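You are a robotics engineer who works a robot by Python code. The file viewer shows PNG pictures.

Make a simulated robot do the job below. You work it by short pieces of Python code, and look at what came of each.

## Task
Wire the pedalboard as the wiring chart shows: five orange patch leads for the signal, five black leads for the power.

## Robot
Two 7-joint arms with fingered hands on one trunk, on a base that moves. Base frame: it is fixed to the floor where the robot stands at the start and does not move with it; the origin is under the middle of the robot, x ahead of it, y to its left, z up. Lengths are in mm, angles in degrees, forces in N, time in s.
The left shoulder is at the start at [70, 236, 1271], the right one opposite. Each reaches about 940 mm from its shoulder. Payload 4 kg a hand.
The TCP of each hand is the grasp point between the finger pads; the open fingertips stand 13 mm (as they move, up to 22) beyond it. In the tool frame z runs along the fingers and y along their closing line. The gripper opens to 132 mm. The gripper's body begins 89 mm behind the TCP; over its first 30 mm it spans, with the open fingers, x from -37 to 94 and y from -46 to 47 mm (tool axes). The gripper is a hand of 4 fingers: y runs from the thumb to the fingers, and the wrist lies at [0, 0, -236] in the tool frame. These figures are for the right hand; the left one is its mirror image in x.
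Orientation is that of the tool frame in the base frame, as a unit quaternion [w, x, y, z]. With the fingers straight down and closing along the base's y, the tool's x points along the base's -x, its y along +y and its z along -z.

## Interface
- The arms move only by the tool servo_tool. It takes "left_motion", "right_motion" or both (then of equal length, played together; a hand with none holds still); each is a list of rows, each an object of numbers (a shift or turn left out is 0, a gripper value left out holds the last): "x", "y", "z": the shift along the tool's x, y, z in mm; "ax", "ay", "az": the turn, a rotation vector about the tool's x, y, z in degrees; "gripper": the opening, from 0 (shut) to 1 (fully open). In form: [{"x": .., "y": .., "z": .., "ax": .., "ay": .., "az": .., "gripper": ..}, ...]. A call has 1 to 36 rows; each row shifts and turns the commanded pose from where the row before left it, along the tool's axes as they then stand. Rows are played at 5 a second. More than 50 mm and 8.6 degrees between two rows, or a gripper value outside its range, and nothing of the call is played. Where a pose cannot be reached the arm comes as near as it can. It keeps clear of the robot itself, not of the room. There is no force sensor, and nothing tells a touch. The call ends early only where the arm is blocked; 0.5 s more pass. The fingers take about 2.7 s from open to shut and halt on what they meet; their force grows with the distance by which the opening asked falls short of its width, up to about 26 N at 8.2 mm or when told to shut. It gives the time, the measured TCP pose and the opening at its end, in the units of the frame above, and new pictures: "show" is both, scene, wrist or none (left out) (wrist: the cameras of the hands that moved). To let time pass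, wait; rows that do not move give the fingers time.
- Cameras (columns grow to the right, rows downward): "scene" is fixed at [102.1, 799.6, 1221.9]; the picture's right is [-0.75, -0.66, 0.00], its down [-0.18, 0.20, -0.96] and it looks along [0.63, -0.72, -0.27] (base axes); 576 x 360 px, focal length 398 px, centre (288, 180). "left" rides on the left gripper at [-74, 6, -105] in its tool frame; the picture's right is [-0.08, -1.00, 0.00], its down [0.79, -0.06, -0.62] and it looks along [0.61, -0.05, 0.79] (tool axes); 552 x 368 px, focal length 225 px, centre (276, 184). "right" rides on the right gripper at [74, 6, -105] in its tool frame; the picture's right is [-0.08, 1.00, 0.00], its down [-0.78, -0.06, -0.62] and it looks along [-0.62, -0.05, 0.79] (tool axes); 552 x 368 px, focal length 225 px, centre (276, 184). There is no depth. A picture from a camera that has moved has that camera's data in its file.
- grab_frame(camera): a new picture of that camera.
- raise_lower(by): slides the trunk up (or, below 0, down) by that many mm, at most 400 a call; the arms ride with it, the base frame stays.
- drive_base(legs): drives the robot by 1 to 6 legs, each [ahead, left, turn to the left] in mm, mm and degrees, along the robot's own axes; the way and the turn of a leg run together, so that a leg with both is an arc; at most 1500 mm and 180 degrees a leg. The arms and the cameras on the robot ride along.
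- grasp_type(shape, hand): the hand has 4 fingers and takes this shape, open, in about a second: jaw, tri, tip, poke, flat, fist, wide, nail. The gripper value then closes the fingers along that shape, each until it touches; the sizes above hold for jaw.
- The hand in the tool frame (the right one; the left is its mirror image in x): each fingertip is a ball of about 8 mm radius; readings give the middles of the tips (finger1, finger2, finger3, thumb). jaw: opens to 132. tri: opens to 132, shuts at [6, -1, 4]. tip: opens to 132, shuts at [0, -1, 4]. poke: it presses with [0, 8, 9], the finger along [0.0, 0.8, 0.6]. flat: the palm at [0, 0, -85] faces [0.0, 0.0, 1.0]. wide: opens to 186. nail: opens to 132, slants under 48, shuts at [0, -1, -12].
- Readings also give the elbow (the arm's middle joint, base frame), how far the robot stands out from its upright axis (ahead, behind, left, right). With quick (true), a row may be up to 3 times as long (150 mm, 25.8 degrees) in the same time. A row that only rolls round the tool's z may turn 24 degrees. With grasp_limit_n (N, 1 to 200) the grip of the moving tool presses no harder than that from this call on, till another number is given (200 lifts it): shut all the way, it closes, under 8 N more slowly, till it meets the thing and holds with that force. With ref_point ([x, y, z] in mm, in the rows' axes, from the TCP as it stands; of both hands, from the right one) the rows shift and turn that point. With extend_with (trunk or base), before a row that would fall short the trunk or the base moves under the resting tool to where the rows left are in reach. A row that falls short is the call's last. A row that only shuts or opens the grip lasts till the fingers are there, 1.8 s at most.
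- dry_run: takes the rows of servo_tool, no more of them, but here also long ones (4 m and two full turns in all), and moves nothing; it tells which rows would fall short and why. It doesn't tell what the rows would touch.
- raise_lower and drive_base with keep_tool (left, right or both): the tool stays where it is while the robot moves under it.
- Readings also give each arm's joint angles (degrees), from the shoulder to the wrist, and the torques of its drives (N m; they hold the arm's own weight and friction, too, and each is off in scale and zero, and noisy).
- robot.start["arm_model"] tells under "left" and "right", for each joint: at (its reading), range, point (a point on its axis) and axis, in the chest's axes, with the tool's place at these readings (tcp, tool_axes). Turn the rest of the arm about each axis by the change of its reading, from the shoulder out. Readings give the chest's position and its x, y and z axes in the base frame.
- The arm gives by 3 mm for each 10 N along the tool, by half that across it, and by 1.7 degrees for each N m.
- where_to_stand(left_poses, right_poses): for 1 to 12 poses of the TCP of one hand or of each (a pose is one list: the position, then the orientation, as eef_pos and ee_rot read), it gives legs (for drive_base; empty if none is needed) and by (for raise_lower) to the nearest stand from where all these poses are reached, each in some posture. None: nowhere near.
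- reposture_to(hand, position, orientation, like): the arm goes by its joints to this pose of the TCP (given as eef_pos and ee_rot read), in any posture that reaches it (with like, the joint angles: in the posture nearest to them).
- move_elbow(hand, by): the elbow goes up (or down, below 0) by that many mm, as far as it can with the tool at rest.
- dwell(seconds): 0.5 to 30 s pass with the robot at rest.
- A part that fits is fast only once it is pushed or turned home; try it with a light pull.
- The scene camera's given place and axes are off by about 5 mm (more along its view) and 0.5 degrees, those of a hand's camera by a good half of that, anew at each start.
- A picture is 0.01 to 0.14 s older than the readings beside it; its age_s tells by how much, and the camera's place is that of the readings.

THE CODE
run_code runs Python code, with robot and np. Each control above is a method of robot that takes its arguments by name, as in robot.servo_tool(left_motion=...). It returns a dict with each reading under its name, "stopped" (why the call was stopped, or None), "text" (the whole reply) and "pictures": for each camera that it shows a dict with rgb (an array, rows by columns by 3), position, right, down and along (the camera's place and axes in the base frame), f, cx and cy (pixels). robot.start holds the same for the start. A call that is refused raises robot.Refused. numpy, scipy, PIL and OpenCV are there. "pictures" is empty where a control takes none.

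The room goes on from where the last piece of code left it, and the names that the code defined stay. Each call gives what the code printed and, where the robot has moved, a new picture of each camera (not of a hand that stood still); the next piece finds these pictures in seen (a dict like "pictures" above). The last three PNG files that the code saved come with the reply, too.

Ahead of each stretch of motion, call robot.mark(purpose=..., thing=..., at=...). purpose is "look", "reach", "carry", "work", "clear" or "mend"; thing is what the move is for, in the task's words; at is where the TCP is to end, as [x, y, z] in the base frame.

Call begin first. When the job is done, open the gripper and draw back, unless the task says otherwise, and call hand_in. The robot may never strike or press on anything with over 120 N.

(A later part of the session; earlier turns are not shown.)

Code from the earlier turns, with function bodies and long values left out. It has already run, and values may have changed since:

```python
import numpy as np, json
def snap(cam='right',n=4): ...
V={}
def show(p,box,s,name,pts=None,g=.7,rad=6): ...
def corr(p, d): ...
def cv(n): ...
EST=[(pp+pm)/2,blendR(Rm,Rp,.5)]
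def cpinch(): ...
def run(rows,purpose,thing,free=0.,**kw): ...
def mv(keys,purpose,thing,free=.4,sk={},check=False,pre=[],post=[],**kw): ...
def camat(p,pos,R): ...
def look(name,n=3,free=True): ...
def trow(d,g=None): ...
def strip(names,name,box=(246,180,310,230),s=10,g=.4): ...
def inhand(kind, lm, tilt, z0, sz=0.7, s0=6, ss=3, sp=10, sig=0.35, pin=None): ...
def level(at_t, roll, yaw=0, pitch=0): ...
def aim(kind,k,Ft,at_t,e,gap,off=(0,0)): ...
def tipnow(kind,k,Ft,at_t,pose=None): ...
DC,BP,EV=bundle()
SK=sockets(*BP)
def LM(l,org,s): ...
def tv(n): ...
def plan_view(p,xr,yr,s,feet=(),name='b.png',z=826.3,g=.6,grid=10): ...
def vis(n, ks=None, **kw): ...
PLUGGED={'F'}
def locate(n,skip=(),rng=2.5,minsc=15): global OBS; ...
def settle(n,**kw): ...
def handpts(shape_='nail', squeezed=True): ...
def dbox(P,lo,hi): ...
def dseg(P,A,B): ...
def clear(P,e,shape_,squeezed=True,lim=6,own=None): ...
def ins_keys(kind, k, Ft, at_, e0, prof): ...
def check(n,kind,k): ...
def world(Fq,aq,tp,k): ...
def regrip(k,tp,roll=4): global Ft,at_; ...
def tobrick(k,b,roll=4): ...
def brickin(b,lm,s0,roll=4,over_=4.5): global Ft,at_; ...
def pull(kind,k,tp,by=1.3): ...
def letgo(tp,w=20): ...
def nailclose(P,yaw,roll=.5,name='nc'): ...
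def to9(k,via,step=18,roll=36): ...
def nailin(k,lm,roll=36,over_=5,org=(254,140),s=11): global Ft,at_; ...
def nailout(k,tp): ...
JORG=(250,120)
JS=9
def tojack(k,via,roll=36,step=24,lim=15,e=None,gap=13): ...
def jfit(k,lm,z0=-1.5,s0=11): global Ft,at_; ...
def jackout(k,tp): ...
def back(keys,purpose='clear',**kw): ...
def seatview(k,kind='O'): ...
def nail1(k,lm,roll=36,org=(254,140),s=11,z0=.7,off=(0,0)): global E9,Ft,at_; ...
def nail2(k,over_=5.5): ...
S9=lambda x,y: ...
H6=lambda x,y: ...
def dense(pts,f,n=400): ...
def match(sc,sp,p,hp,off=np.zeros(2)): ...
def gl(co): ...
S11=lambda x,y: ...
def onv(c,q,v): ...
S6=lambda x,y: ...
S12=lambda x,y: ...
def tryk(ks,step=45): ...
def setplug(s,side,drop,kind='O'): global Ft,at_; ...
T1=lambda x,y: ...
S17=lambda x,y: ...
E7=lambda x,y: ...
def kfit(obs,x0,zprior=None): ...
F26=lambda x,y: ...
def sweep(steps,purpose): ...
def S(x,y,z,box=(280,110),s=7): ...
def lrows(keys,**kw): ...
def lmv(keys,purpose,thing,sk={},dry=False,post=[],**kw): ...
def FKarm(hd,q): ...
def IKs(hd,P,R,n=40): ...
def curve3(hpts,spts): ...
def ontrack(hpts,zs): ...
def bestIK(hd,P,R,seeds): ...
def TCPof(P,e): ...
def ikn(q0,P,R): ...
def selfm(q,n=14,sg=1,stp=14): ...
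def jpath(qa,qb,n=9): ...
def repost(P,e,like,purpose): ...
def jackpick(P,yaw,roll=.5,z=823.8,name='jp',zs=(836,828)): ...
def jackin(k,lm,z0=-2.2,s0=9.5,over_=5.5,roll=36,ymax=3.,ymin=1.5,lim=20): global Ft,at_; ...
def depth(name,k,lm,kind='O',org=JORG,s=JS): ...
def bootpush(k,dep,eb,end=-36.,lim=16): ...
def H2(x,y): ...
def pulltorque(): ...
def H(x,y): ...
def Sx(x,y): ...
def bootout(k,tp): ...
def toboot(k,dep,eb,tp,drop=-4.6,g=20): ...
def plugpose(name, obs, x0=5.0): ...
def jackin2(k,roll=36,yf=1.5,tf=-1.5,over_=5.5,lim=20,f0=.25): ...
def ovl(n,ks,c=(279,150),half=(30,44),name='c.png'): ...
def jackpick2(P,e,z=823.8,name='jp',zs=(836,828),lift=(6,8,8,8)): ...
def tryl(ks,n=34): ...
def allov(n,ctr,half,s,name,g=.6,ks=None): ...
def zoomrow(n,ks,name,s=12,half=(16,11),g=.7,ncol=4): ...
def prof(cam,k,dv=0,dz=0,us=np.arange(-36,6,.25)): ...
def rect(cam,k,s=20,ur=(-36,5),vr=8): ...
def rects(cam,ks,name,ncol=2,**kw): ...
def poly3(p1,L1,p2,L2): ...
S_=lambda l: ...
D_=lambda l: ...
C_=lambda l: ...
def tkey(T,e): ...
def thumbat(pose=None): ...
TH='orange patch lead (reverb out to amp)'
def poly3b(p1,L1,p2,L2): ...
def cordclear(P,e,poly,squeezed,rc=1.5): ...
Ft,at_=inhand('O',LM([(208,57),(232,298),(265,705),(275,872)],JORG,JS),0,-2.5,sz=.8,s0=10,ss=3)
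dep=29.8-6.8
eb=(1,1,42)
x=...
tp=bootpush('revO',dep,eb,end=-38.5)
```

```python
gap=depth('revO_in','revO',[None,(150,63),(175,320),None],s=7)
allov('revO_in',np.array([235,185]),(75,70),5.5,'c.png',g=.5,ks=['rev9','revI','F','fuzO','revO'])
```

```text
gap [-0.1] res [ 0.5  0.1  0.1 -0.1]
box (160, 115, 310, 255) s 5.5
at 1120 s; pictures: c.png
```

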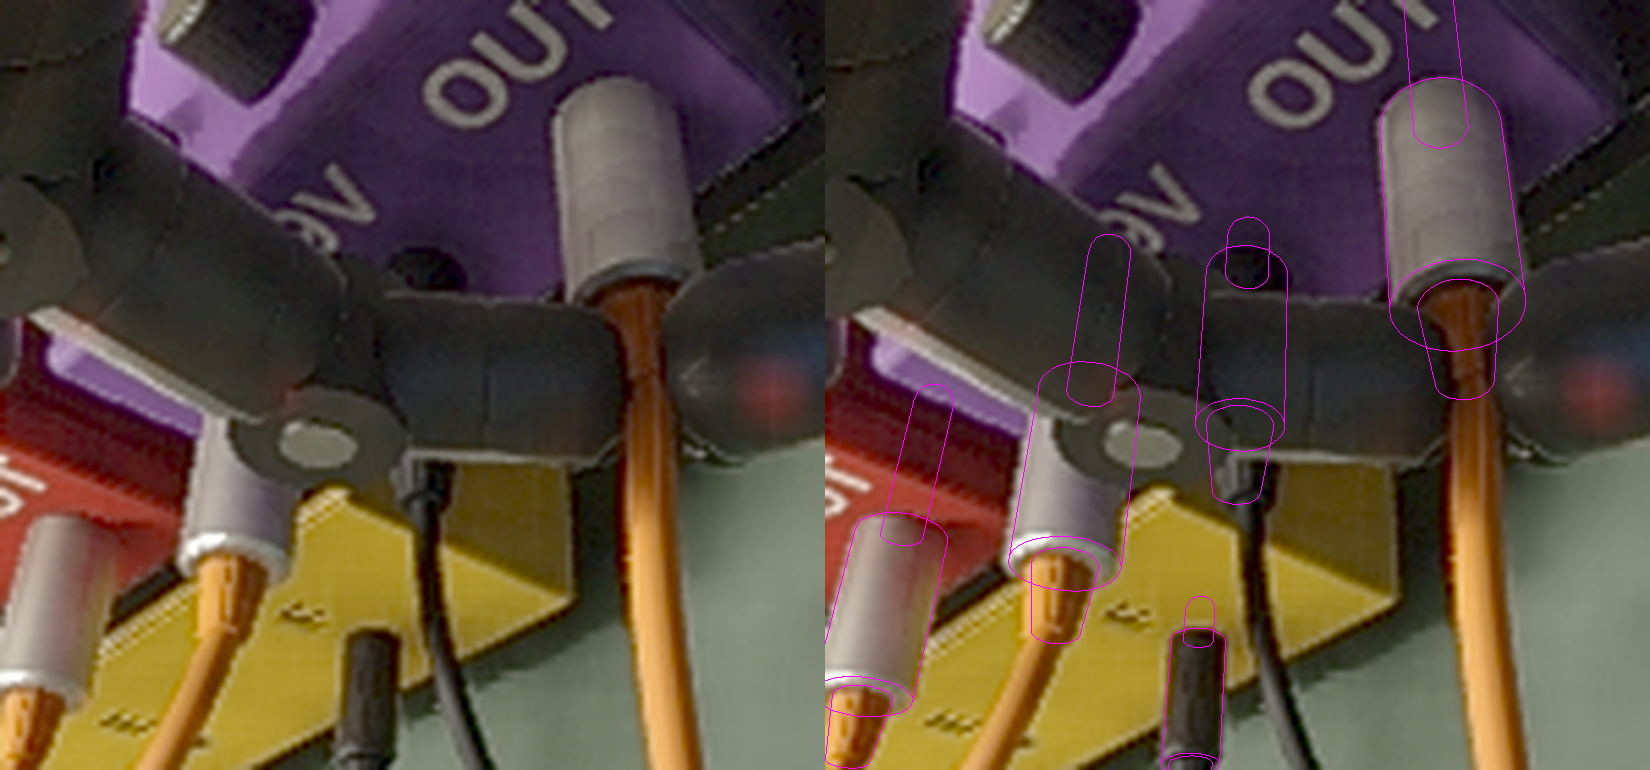

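```python
bootout('revO',tp);PLUGGED.add('revO')
ps=snap('scene',4);plan_view(ps,(470,760),(-450,-150),3,name='b.png',z=828,grid=20)
```

```text
t 1121.0 | pinch [ 811.49 -295.74  916.42] meas-cmd [-0.9  -0.77 -0.36] ypr [ 0.9   0.89 42.08] d [-0.1  -0.11  0.08] w 0.9 | q [79, 72, -120, 51, -43, 62, 16] tq [13.62, 4.19, 6.35, -4.04, 0.93, 0.32, 0.02]
sockets ['E'] worst px 0.02 | true-cmd [-0.63 -0.75  0.  ]
tip-socket [29.13 -0.96 -0.96]
t 1122.5 | pinch [ 812.81 -296.2   918.22] meas-cmd [ 1.01 -0.56  1.44] ypr [ 0.95  1.04 42.07] d [-0.05  0.04  0.07] w 22.3 | q [79, 72, -120, 51, -43, 62, 15] tq [11.97, 4.8, 5.69, -2.06, 0.23, 0.79, 0.07]
sockets ['E'] worst px 0.08 | true-cmd [ 0.84 -1.14  0.7 ]
box (253, 142, 305, 230) s 8
at 1123 s; pictures: scene, right, c.png, a.png, b.png
```

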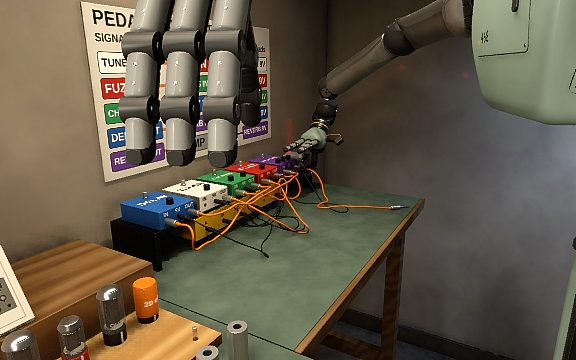

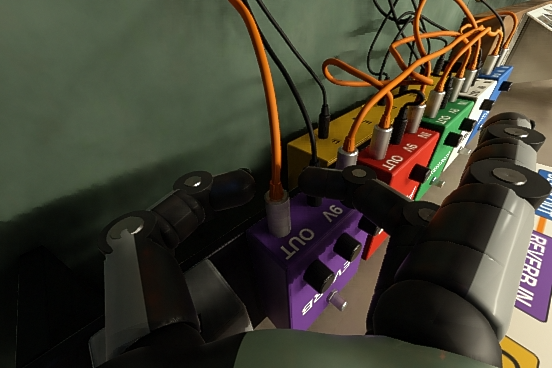

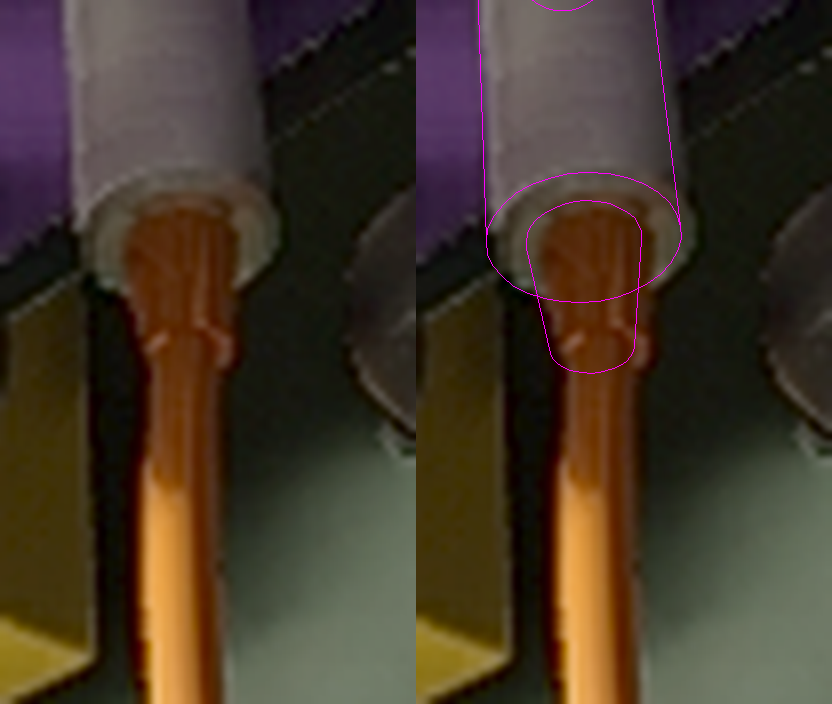

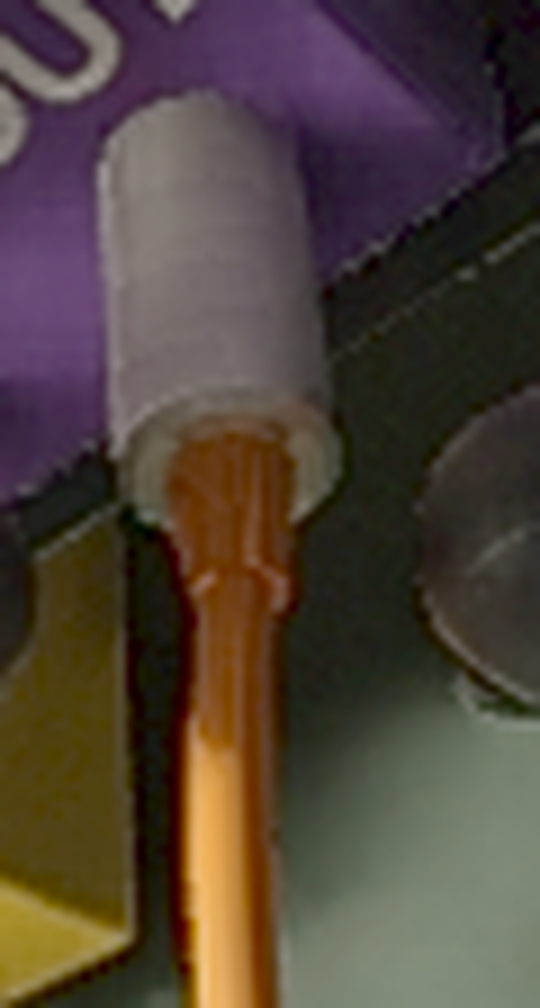

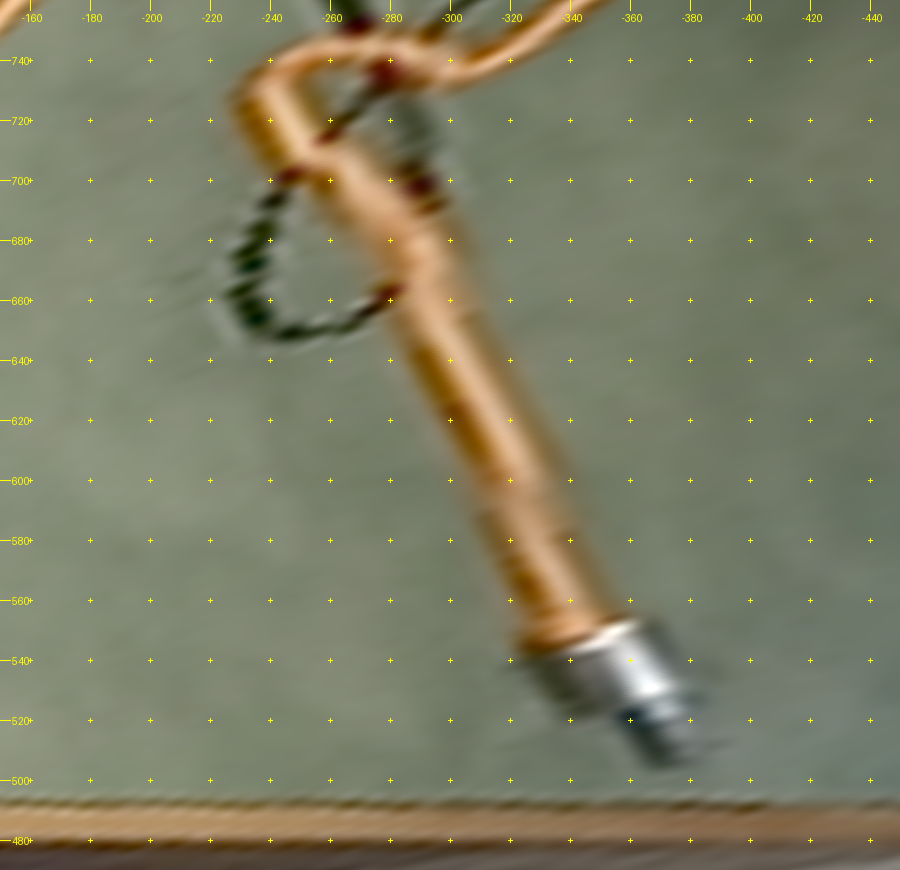

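```python
up=-EST[1][:,2];P1=cpinch()+up*34+[-6,0,0]
for y in (-135,-145,-155):
    print(y,end=' ');tryl([(P1,(1,1,42)),((740,-365,975),(-25,2,20)),((610,-355,950),(-95,3,3)),((542,-340,890),(y+5,4,.8)),((540,-340,824),(y,4,.8))],n=34)
```

```text
-135 every row is in reach
right fingertips at the last pose, as now bent (base frame): [[695.0, -270.0, 827.0], [613.0, -242.0, 827.0], [669.0, -308.0, 830.0], [580.0, -219.0, 827.0]]
-145 every row is in reach
right fingertips at the last pose, as now bent (base frame): [[687.0, -286.0, 827.0], [610.0, -244.0, 826.0], [655.0, -319.0, 830.0], [582.0, -217.0, 827.0]]
-155 every row is in reach
right fingertips at the last pose, as now bent (base frame): [[676.0, -301.0, 827.0], [608.0, -247.0, 826.0], [639.0, -328.0, 830.0], [584.0, -215.0, 827.0]]
at 1123 s; pictures: scene
```

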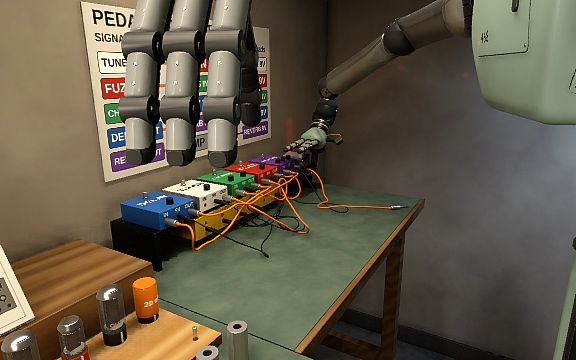

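```python
r=run([trow(up*14+[-2,0,0]),trow(up*20+[-4,0,0])],'clear',TH,free=0)
r=mv([((740,-365,975),(-25,2,20)),((610,-355,950),(-95,3,3)),((542,-338,882),(-141,4,.8))],'reach',TH,check=True,step=42,g=24/132)
if r is not None:
    print(r['right_elbow'] if 'right_elbow' in r else '')
    look('a0',4)
    plan_view(tv('a0'),(470,650),(-460,-260),4.8,name='b.png',z=828)
```

```text
t 1123.5 | pinch [ 808.04 -320.23  941.82] meas-cmd [ 2.44 -1.84 -0.22] ypr [ 0.95  1.04 42.07] d [-0.05  0.04  0.07] w 22.3 | q [86, 73, -126, 49, -48, 66, 10] tq [11.81, 1.84, 4.92, -3.48, 0.12, 0.94, 0.08]
t 1128.7 | pinch [ 542.47 -338.81  881.86] meas-cmd [ 0.53 -0.8  -0.17] ypr [-140.86    3.77    1.02] d [ 0.14 -0.23  0.22] w 23.1 | q [83, 109, -118, 120, -62, -16, 170] tq [1.75, 3.25, 6.89, 1.75, -0.15, 0.0, 0.03]
[438.0, -385.3, 1338.6]
at 1129 s; pictures: scene, right, b.png
```

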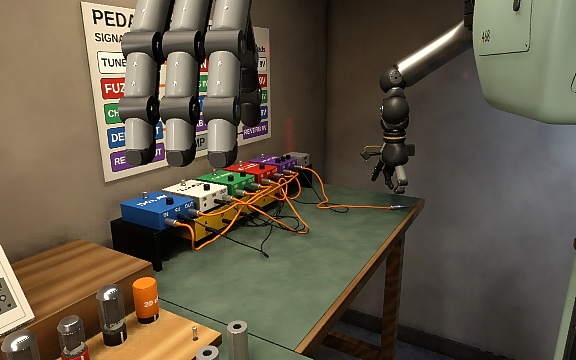

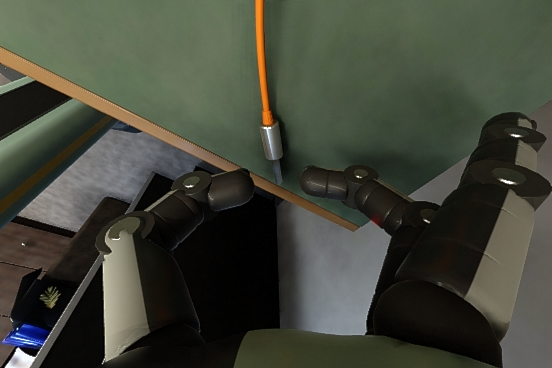

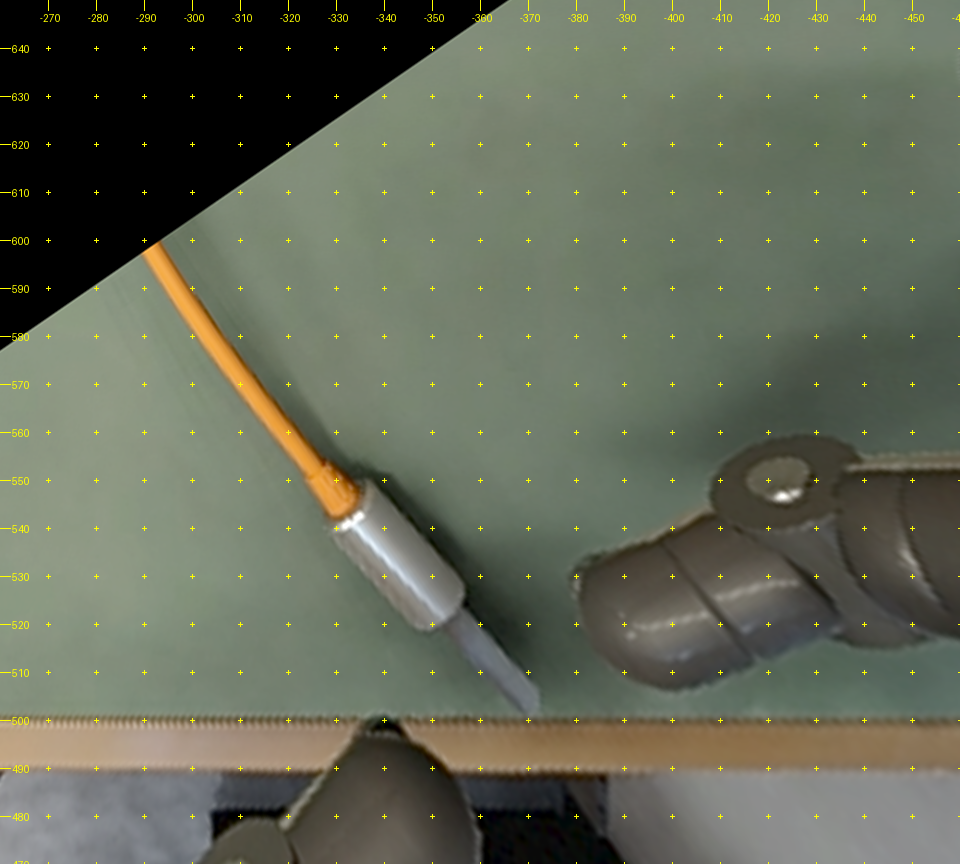

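```python
r=mv([((539.4,-337.1,850),(-137.4,4.5,.8))],'reach',TH,check=True,step=22)
look('a1',4)
plan_view(tv('a1'),(485,595),(-395,-285),7.5,[((539.4,-337.1),-137.4,'nail',23)],name='b.png',z=828)
```

```text
t 1129.9 | pinch [ 539.34 -338.29  846.46] meas-cmd [-0.07 -1.17 -3.54] ypr [-137.43    4.46    0.7 ] d [-0.03 -0.04 -0.1 ] w 23.1 | q [84, 104, -126, 116, -55, -18, 165] tq [2.26, 2.51, 6.32, 1.69, -0.07, -0.11, 0.0]
at 1130 s; pictures: scene, right, b.png
```

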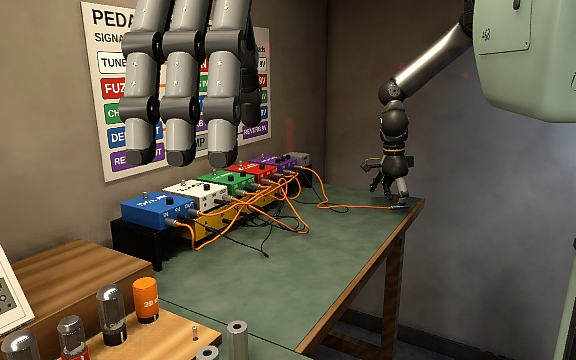

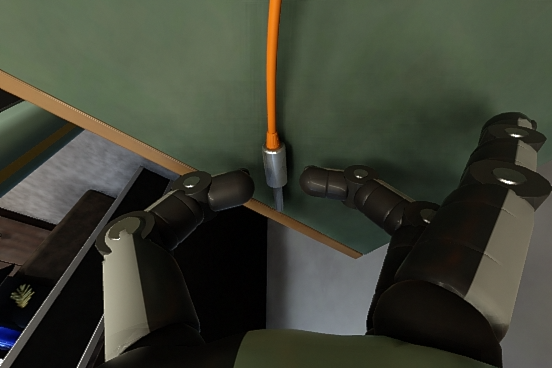

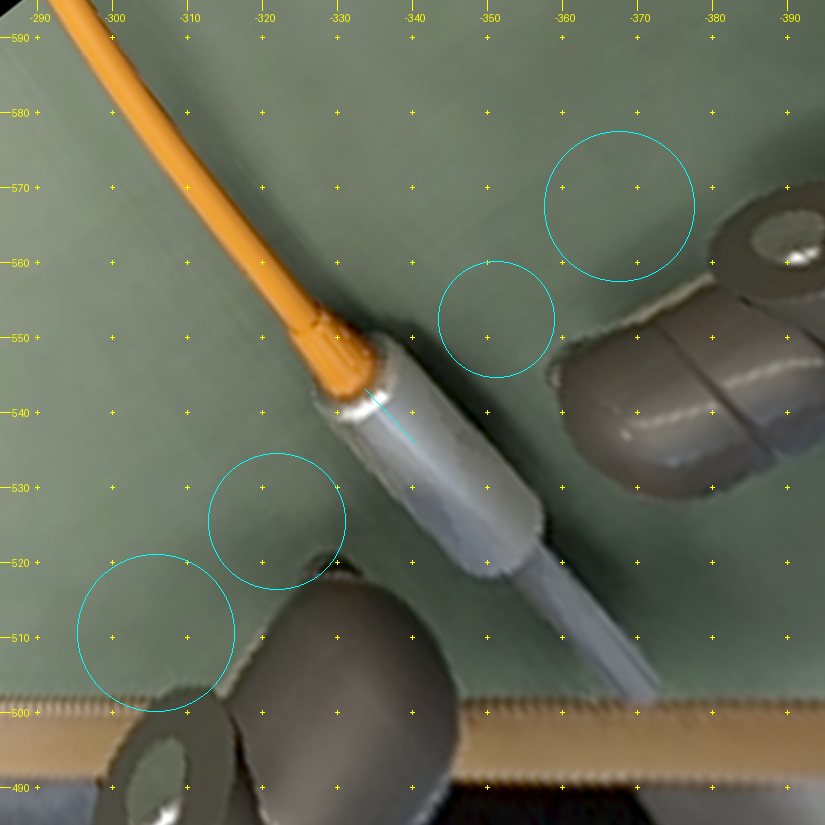

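```python
ok=jackpick2((539.4,-337.1),(-137.6,4.5,.8),z=823.7,name='aj');print(ok)
```

```text
t 1130.9 | pinch [ 540.92 -336.46  824.26] meas-cmd [1.51 0.66 0.56] ypr [-137.43    4.46    0.7 ] d [ 0.17 -0.04 -0.1 ] w 24.1 | q [82, 101, -130, 113, -49, -17, 165] tq [1.95, 3.03, 4.33, 1.48, -0.02, 0.11, -0.01]
t 1131.8 | pinch [ 540.78 -336.12  824.36] meas-cmd [1.37 0.99 0.66] ypr [-137.43    4.46    0.7 ] d [ 0.17 -0.04 -0.1 ] w 12.0 | q [82, 101, -130, 114, -49, -18, 165] tq [2.5, 3.04, 4.47, 1.46, -0.09, -0.11, 0.02]
t 1133.1 | pinch [ 540.57 -339.76  851.96] meas-cmd [ 1.18 -2.64 -1.74] ypr [-137.43    4.36    0.75] d [ 0.17 -0.14 -0.05] w 9.4 | q [83, 105, -124, 117, -55, -17, 166] tq [2.3, 2.98, 6.22, 2.17, -0.23, 0.11, 0.0]
[[23.2, 86.9, -1.8], [0.1, 10.7, -11.2], [-23.1, 91.9, -3.2], [0.2, -16.2, -13.3]]
True
at 1133 s; pictures: scene, right, a.png
```

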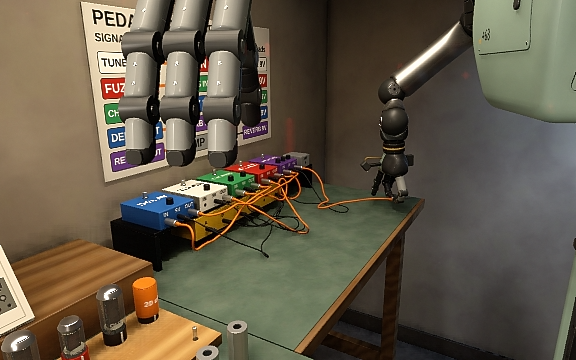

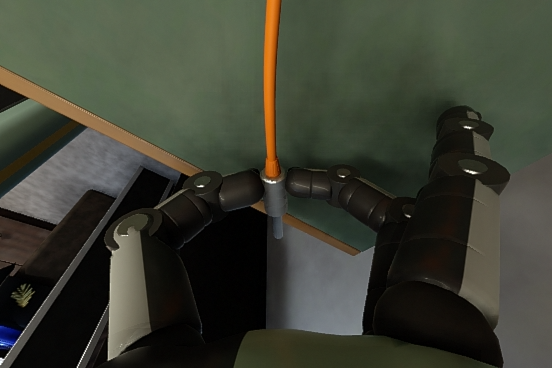

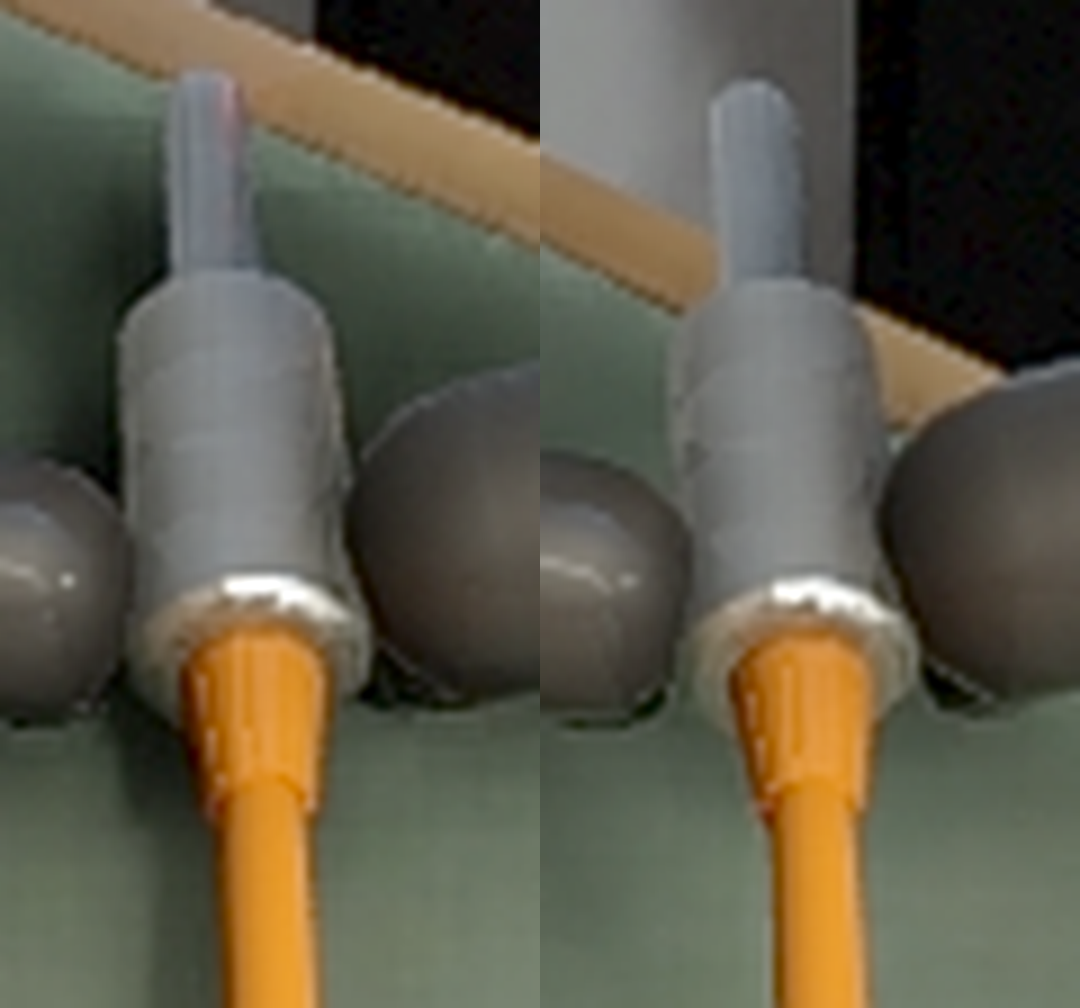

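```python
Ft,at_=inhand('O',LM([(213,81),(232,280),(260,620),(272,780)],JORG,JS),0,-2.4,sz=1,s0=8,ss=2)
print(level(at_,45))
via=[((568,-368,900),(-112,4,2)),((650,-398,930),(-60,3,14)),((732,-384,929),(-14,3,37))]
e=(0,3,45)
tryl(via+[(aim('O','amp',Ft,at_,e,14),e),(aim('O','amp',Ft,at_,e,-36),e)],n=30)
clear(aim('O','amp',Ft,at_,level(at_,45),-29.8),e,'nail',own='amp',lim=9)
```

```text
s,side,drop,pitch,yaw [ 7.24 -0.08 -2.76 -4.66 -1.08] sd [0.8  0.11 0.81 0.52 0.24] res [-0.1  0.1  0.1 -0.3  0.   0.8 -0.  -0.5]
(np.float64(1.5280152551121855), np.float64(5.738974827761246), 45)
every row is in reach
right fingertips at the last pose, as now bent (base frame): [[855.0, -140.0, 978.0], [889.0, -197.0, 931.0], [900.0, -131.0, 984.0], [893.0, -217.0, 914.0]]
clear: {'wingF/knob-298': 7.5}
at 1133 s; pictures: scene
```

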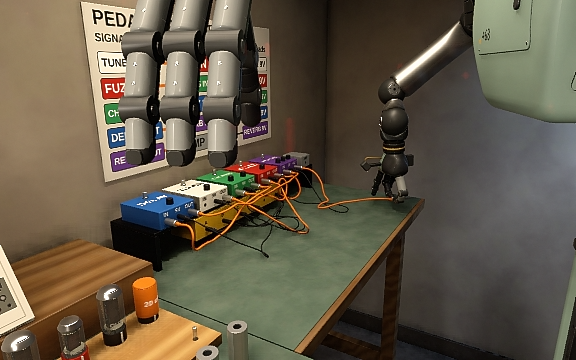

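```python
tojack('amp',via,lim=10,e=(1,4,44),step=32,gap=14)
ps=snap('scene',3);show(ps,(270,150,410,230),8,'b.png')
```

```text
t 1139.1 | pinch [ 787.08 -371.1   918.81] meas-cmd [ 2.93 -1.16 -1.59] ypr [ 0.49  3.65 43.91] d [-0.51 -0.35 -0.09] w 8.6 | q [73, 74, -120, 42, -41, 73, 10] tq [9.78, 8.23, 4.72, -3.22, 0.2, 0.8, 0.09]
[[23.1, 76.8, 4.2], [0.1, 10.7, -11.2], [-22.7, 87.3, 0.1], [0.2, -15.0, -12.9]]
sockets ['amp'] worst px 0.05 | true-cmd [ 0.92 -0.45  0.14]
at 1139 s; pictures: scene, right, a.png, b.png
```

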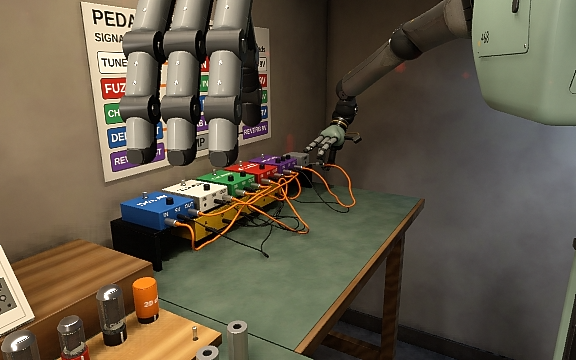

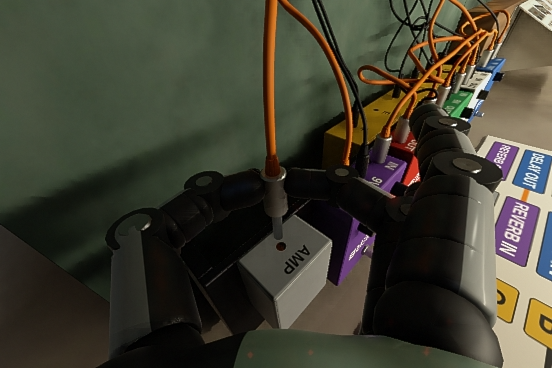

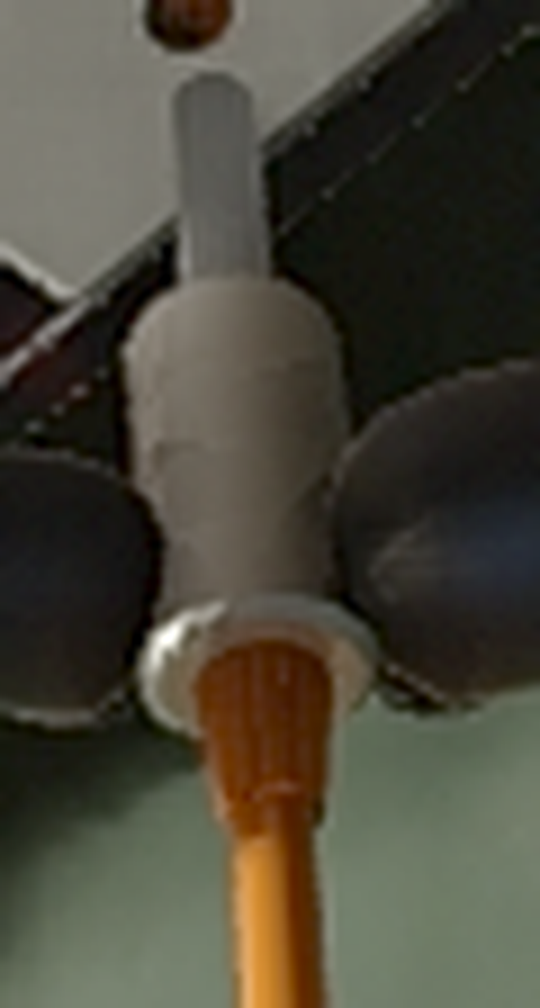

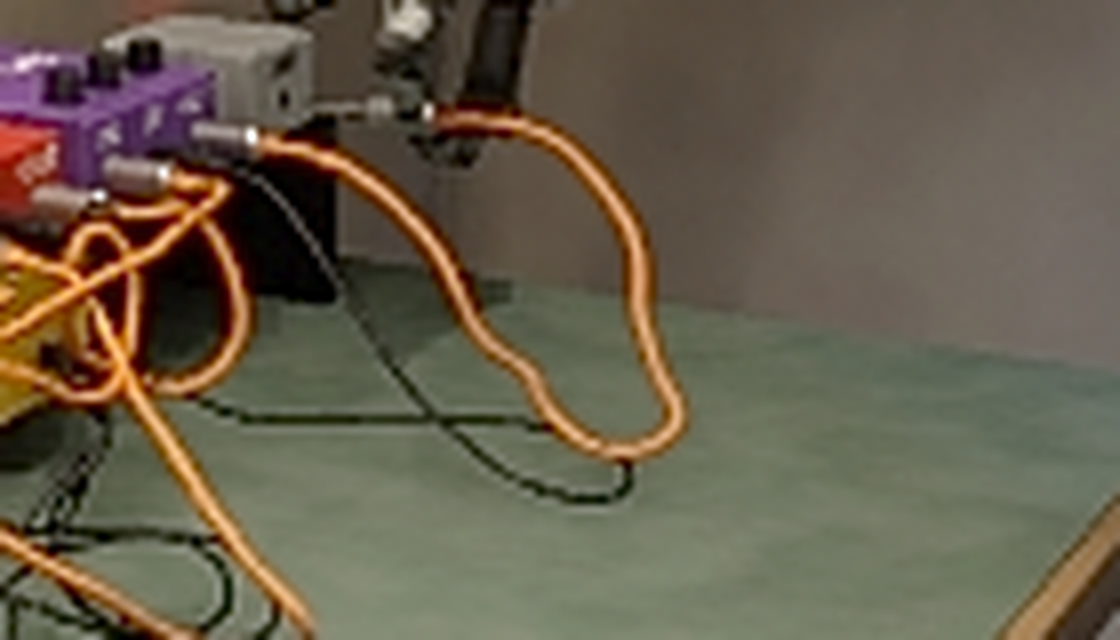

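```python
Ft,at_=inhand('O',LM([(212,72),(235,277),(266,640),(277,785)],JORG,JS),0,-2.7,sz=.8,s0=7.6,ss=3)
e=level(at_,44);print(e,tipnow('O','amp',Ft,at_))
tp=jackin2('amp',roll=44,yf=e[0],tf=e[1]+.5,f0=.1,lim=20,over_=6.5)
```

```text
s,side,drop,pitch,yaw [ 7.43 -0.31 -2.54 -3.12 -0.78] sd [0.67 0.11 0.72 0.49 0.24] res [ 0.  -0.  -0.   0.1 -0.1 -0.4  0.1  0.3]
(np.float64(1.0798338345067278), np.float64(3.872284719311264), 44) [-11.63  -1.46  -0.03]
clear: {}
t 1141.1 | pinch [ 811.76 -369.61  920.47] meas-cmd [-2.67 -0.19  0.76] ypr [ 1.15  3.96 44.28] d [ 0.07 -0.13  0.28] w 8.7 | q [70, 68, -121, 31, -36, 80, 14] tq [12.5, 8.14, 4.42, -4.31, 0.6, 0.61, -0.01]
sockets [] worst px None | true-cmd [-1.54 -0.04  1.23]
mid [14.49 -0.07  1.24]
t 1142.4 | pinch [ 830.05 -369.99  919.3 ] meas-cmd [-4.65 -0.6  -0.45] ypr [ 0.84  4.18 44.02] d [-0.24 -0.19  0.02] w 7.0 | q [65, 63, -120, 21, -28, 86, 21] tq [17.79, 7.14, 5.99, -6.76, 1.78, -0.2, 0.06]
sockets [] worst px None | true-cmd [-5.19 -0.42  0.46]
tip-socket [31.09 -0.74  0.63]
at 1142 s; pictures: scene, right, a.png
```

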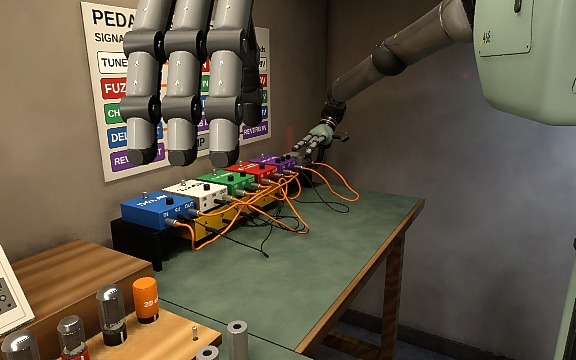

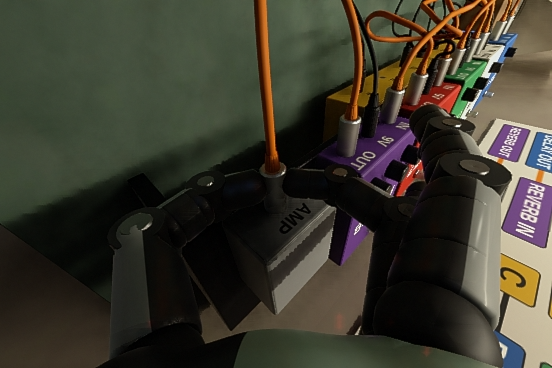

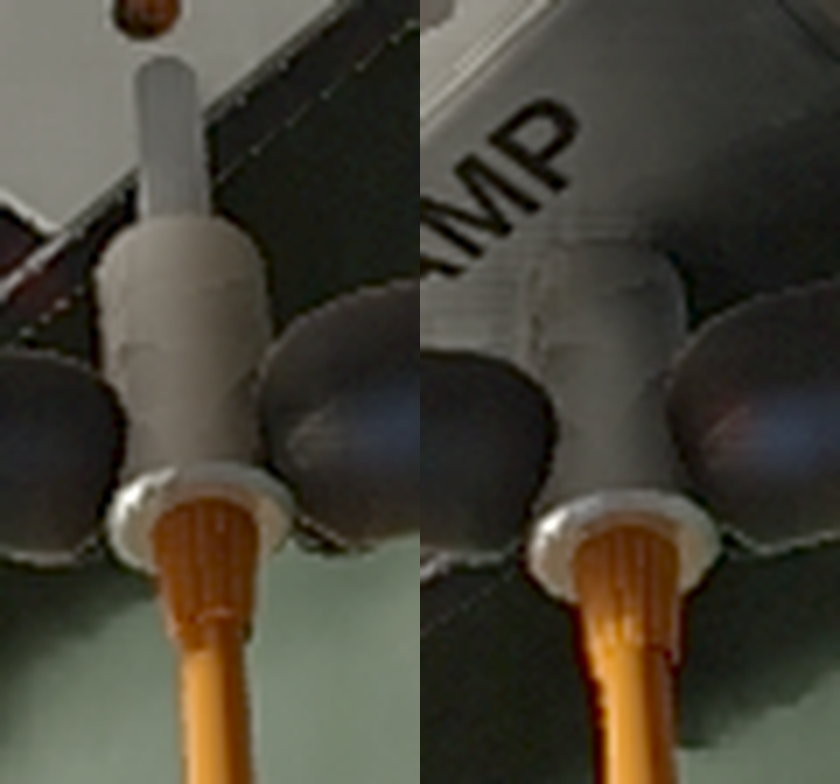

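```python
p=look('amp_in',8,free=False);locate('amp_in',skip=('amp',))
allov('amp_in',np.array([225,212]),(80,65),5.5,'c.png',g=.55,ks=['rev9','revI','revO','amp'])
show(cv('amp_in'),(145,195,235,285),10,'b.png',g=.55)
```

```text
sockets [] worst px None | true-cmd [-5.19 -0.42  0.46]
box (145, 147, 305, 277) s 5.5
at 1142 s; pictures: c.png, b.png
```

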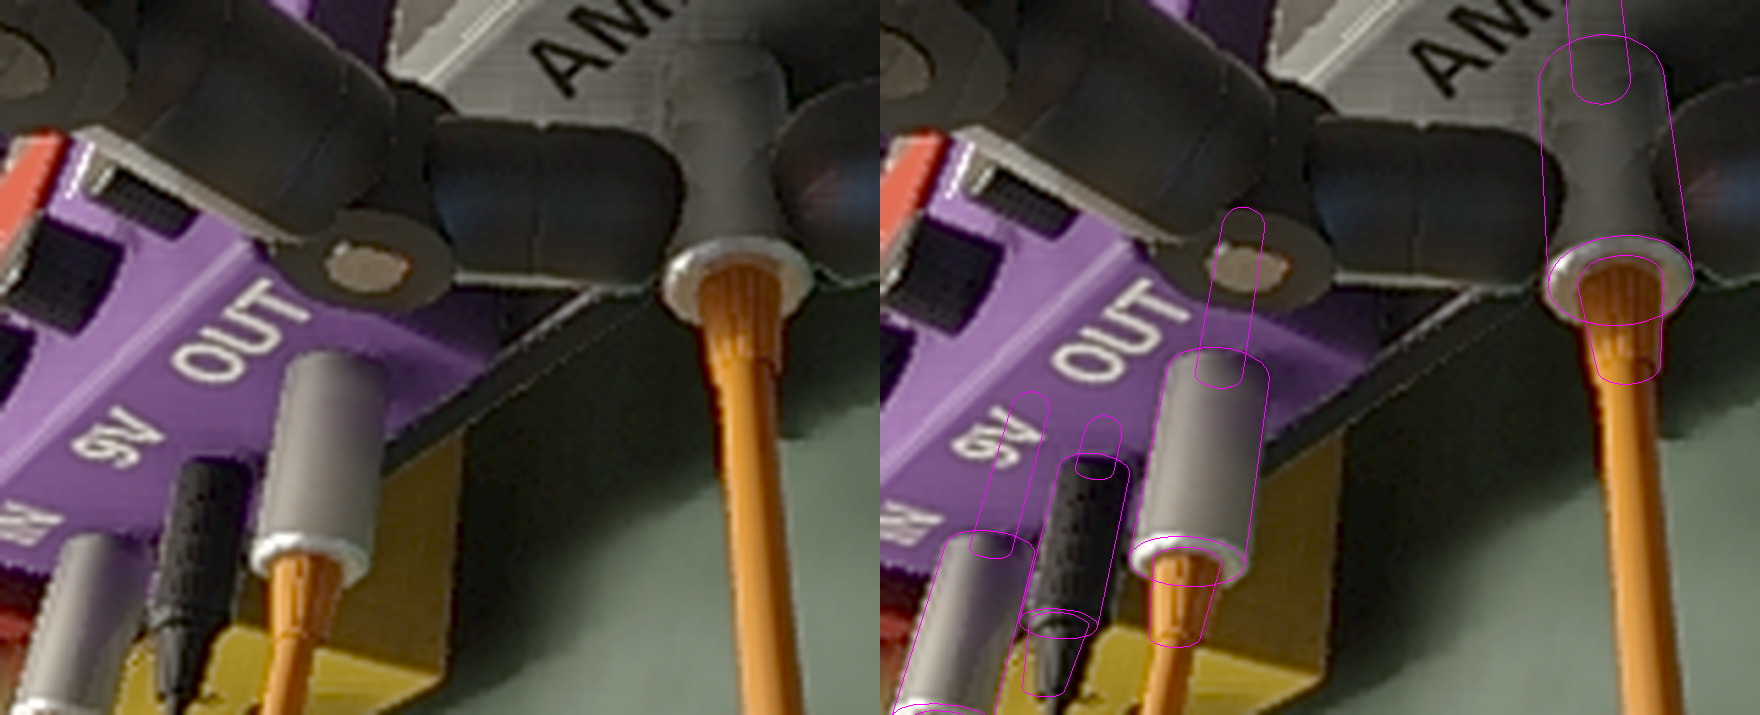

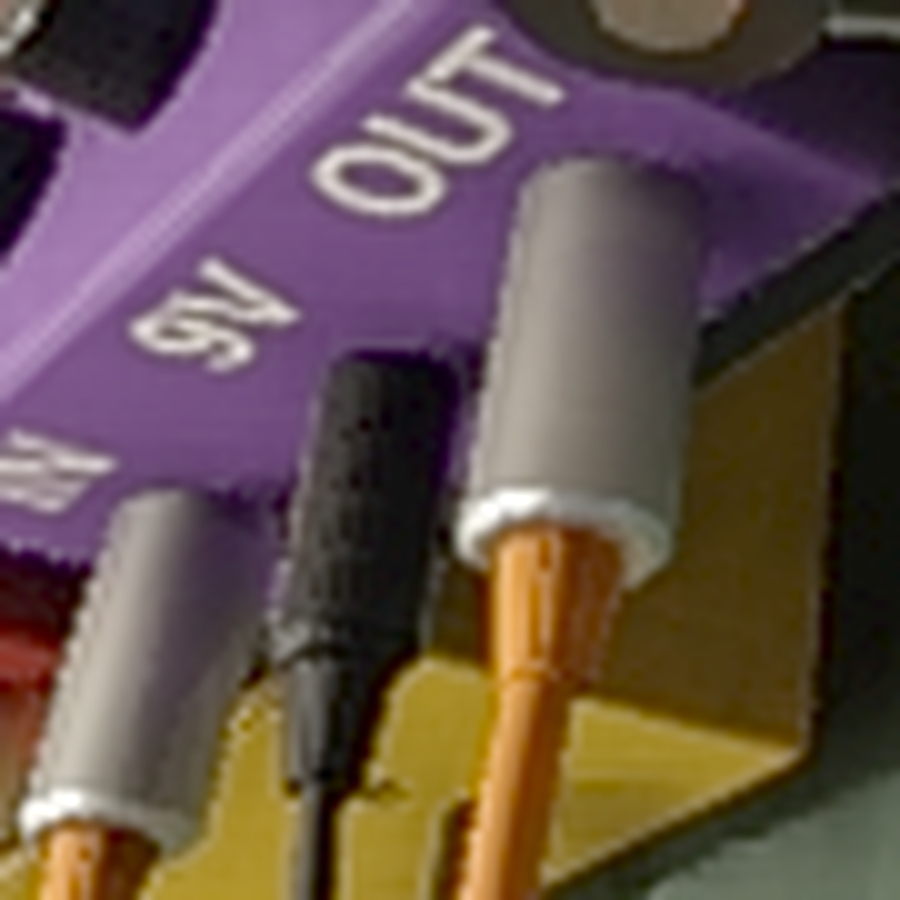

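```python
o=(145,195)
x=plugpose('amp_in',[('O','amp',LM([None,(183,238),(207,526),(218,645)],JORG,7),True),('O','revO',LM([None,(615,158),(560,523),(543,668)],o,10),False),('K','rev9',LM([None,(395,351),(335,650),None],o,10),False),('O','revI',LM([None,(195,488),(98,820),None],o,10),False)],x0=1.)
```

```text
offset,gap [ 0.54 -0.11  0.14  0.28] sd [0.22 0.32 0.24 0.28] res [ 0.2  0.5  0.3 -0.3  0.2 -0.2 -0.   0.  -0.2  0.1 -0.8  0.3 -0.6 -0.  -1.1 -0.9  0.5  0.3  1.4  0. ]
at 1142 s; pictures: none, as the robot has not moved
```

```python
r=run([trow([3,0,0]),dict(x=0.)],'work',TH,grasp_limit_n=24)
tp=check('amp_in2','O','amp');d0=tipnow('O','amp',Ft,at_,tp)[0]
tp=pull('O','amp',tp,by=1.2)
d1=tipnow('O','amp',Ft,at_,tp)[0]
strip(['amp_in','amp_in2','amp_pull'],'a.png',box=(250,130,310,232),s=6,g=.55)
```

```text
t 1142.8 | pinch [ 829.87 -370.36  920.5 ] meas-cmd [-7.82 -0.97  0.75] ypr [ 0.7   4.12 44.03] d [-0.38 -0.25  0.03] w 7.0 | q [64, 62, -120, 19, -27, 86, 22] tq [18.55, 5.55, 6.77, -6.61, 2.09, -0.86, 0.09]
sockets [] worst px None | true-cmd [-7.22 -0.72  0.6 ]
tip-socket [32.06 -1.14  0.76]
t 1143.6 | pinch [ 829.09 -369.2   920.08] meas-cmd [-0.19  0.71 -0.06] ypr [ 1.23  4.48 44.14] d [0.15 0.1  0.14] w 6.9 | q [66, 64, -121, 23, -31, 84, 18] tq [13.27, 7.44, 3.68, -4.31, 0.66, 1.37, 0.04]
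sockets [] worst px None | true-cmd [ 0.37  0.34 -0.04]
tip-socket [31.24 -0.38  0.66]
at 1144 s; pictures: scene, a.png
```

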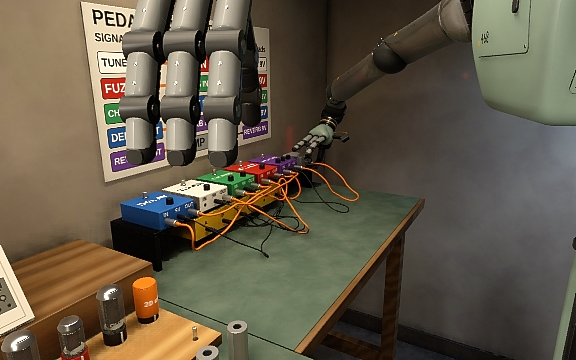

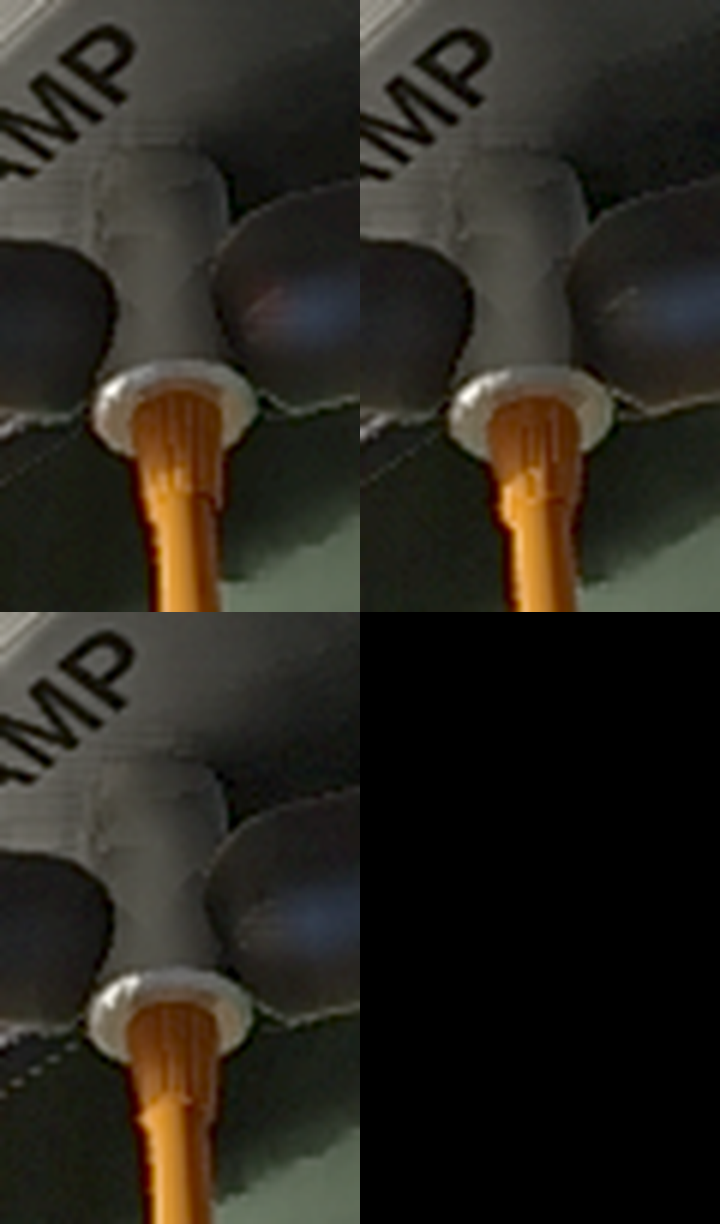

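```python
PLUGGED.add('amp');d=tp[0]-EST[0]
r=run([trow(d*.9,24),dict(x=0.),dict(x=0.)],'clear',TH,grasp_limit_n=200)
up=-EST[1][:,2]
r=run([trow(up*14+[-2,0,0]),trow(up*22+[-3,0,0])],'clear',TH,free=0)
ks=[((820,-385,995),(12,3,30)),((851,-300,995),(88,0,0))]
r=mv(ks,'look','all plugs (last check)',check=True,step=42,g=40/132)
if r is not None:
    p=look('c2',8,free=False);locate('c2')
    cam=corr(camat(V['c2'],*V['c2']['true']),DC);print(cam['position'])
    zoomrow('c2',['amp','revO','rev9','revI','fuzO','F','fuz9','fuzI','choO','D','cho9','choI'],'a.png',s=11)
```

```text
t 1146.1 | pinch [ 828.38 -369.18  920.47] meas-cmd [-1.23  0.43  0.37] ypr [ 1.24  4.49 44.24] d [0.16 0.12 0.24] w 24.3 | q [67, 64, -121, 24, -31, 84, 18] tq [12.68, 10.05, 2.28, -4.22, 0.15, 0.77, 0.05]
t 1147.0 | pinch [ 819.91 -393.38  948.6 ] meas-cmd [-2.42  1.18  2.65] ypr [ 1.34  4.5  43.98] d [ 0.26  0.13 -0.02] w 24.3 | q [71, 66, -127, 23, -32, 88, 17] tq [11.53, 8.14, 2.88, -5.28, 0.33, 0.91, 0.1]
right hand would fall short: row 4, 5, 6, 7 (row 4: joint 3 at its end (1 is at the shoulder); short by 8.0 mm and 6.0 degrees; another posture of the arm reaches the last pose; with extend_with the robot looks for a place from which the rows are in reach)
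right fingertips at the last pose, as now bent (base frame): [[793.0, -171.0, 1000.0], [870.0, -135.0, 999.0], [785.0, -125.0, 1000.0], [912.0, -128.0, 1000.0]]
at 1147 s; pictures: scene, right
```

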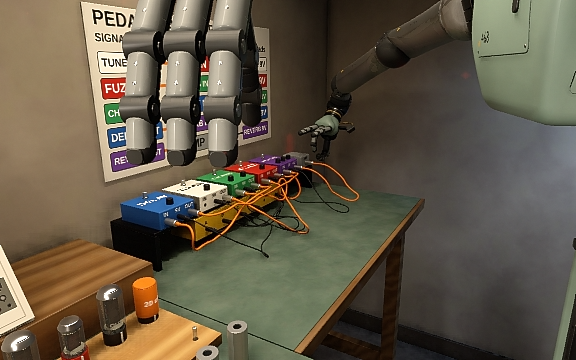

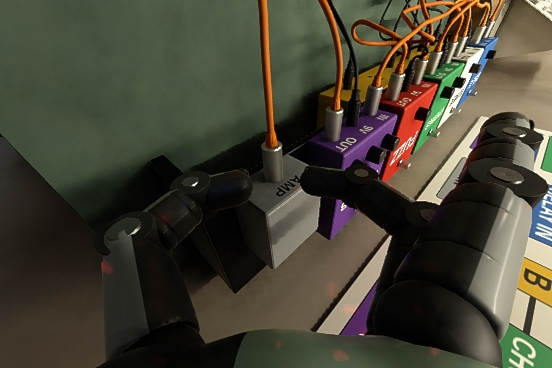

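```python
p=look('c3',10,free=False);locate('c3')
allov('c3',np.array([232,232]),(72,60),6,'a.png',g=.55,ks=['rev9','revI','revO','amp','fuzO'])
allov('c3',np.array([135,295]),(62,48),7,'b.png',g=.55,ks=['revI','fuzO','fuz9','fuzI','choO','cho9','choI','tunO','tun9','dlyO','dly9','dlyI'])
allov('t5',SK['dly9']-[20,0,0],(50,50),7,'c.png',g=.55,ks=['dlyO','dly9','dlyI'])
```

```text
sockets [] worst px None | true-cmd [-2.08  0.5   2.28]
box (160, 172, 304, 292) s 6
box (73, 247, 197, 343) s 7
box (337, 26, 437, 126) s 7
at 1147 s; pictures: a.png, b.png, c.png
```

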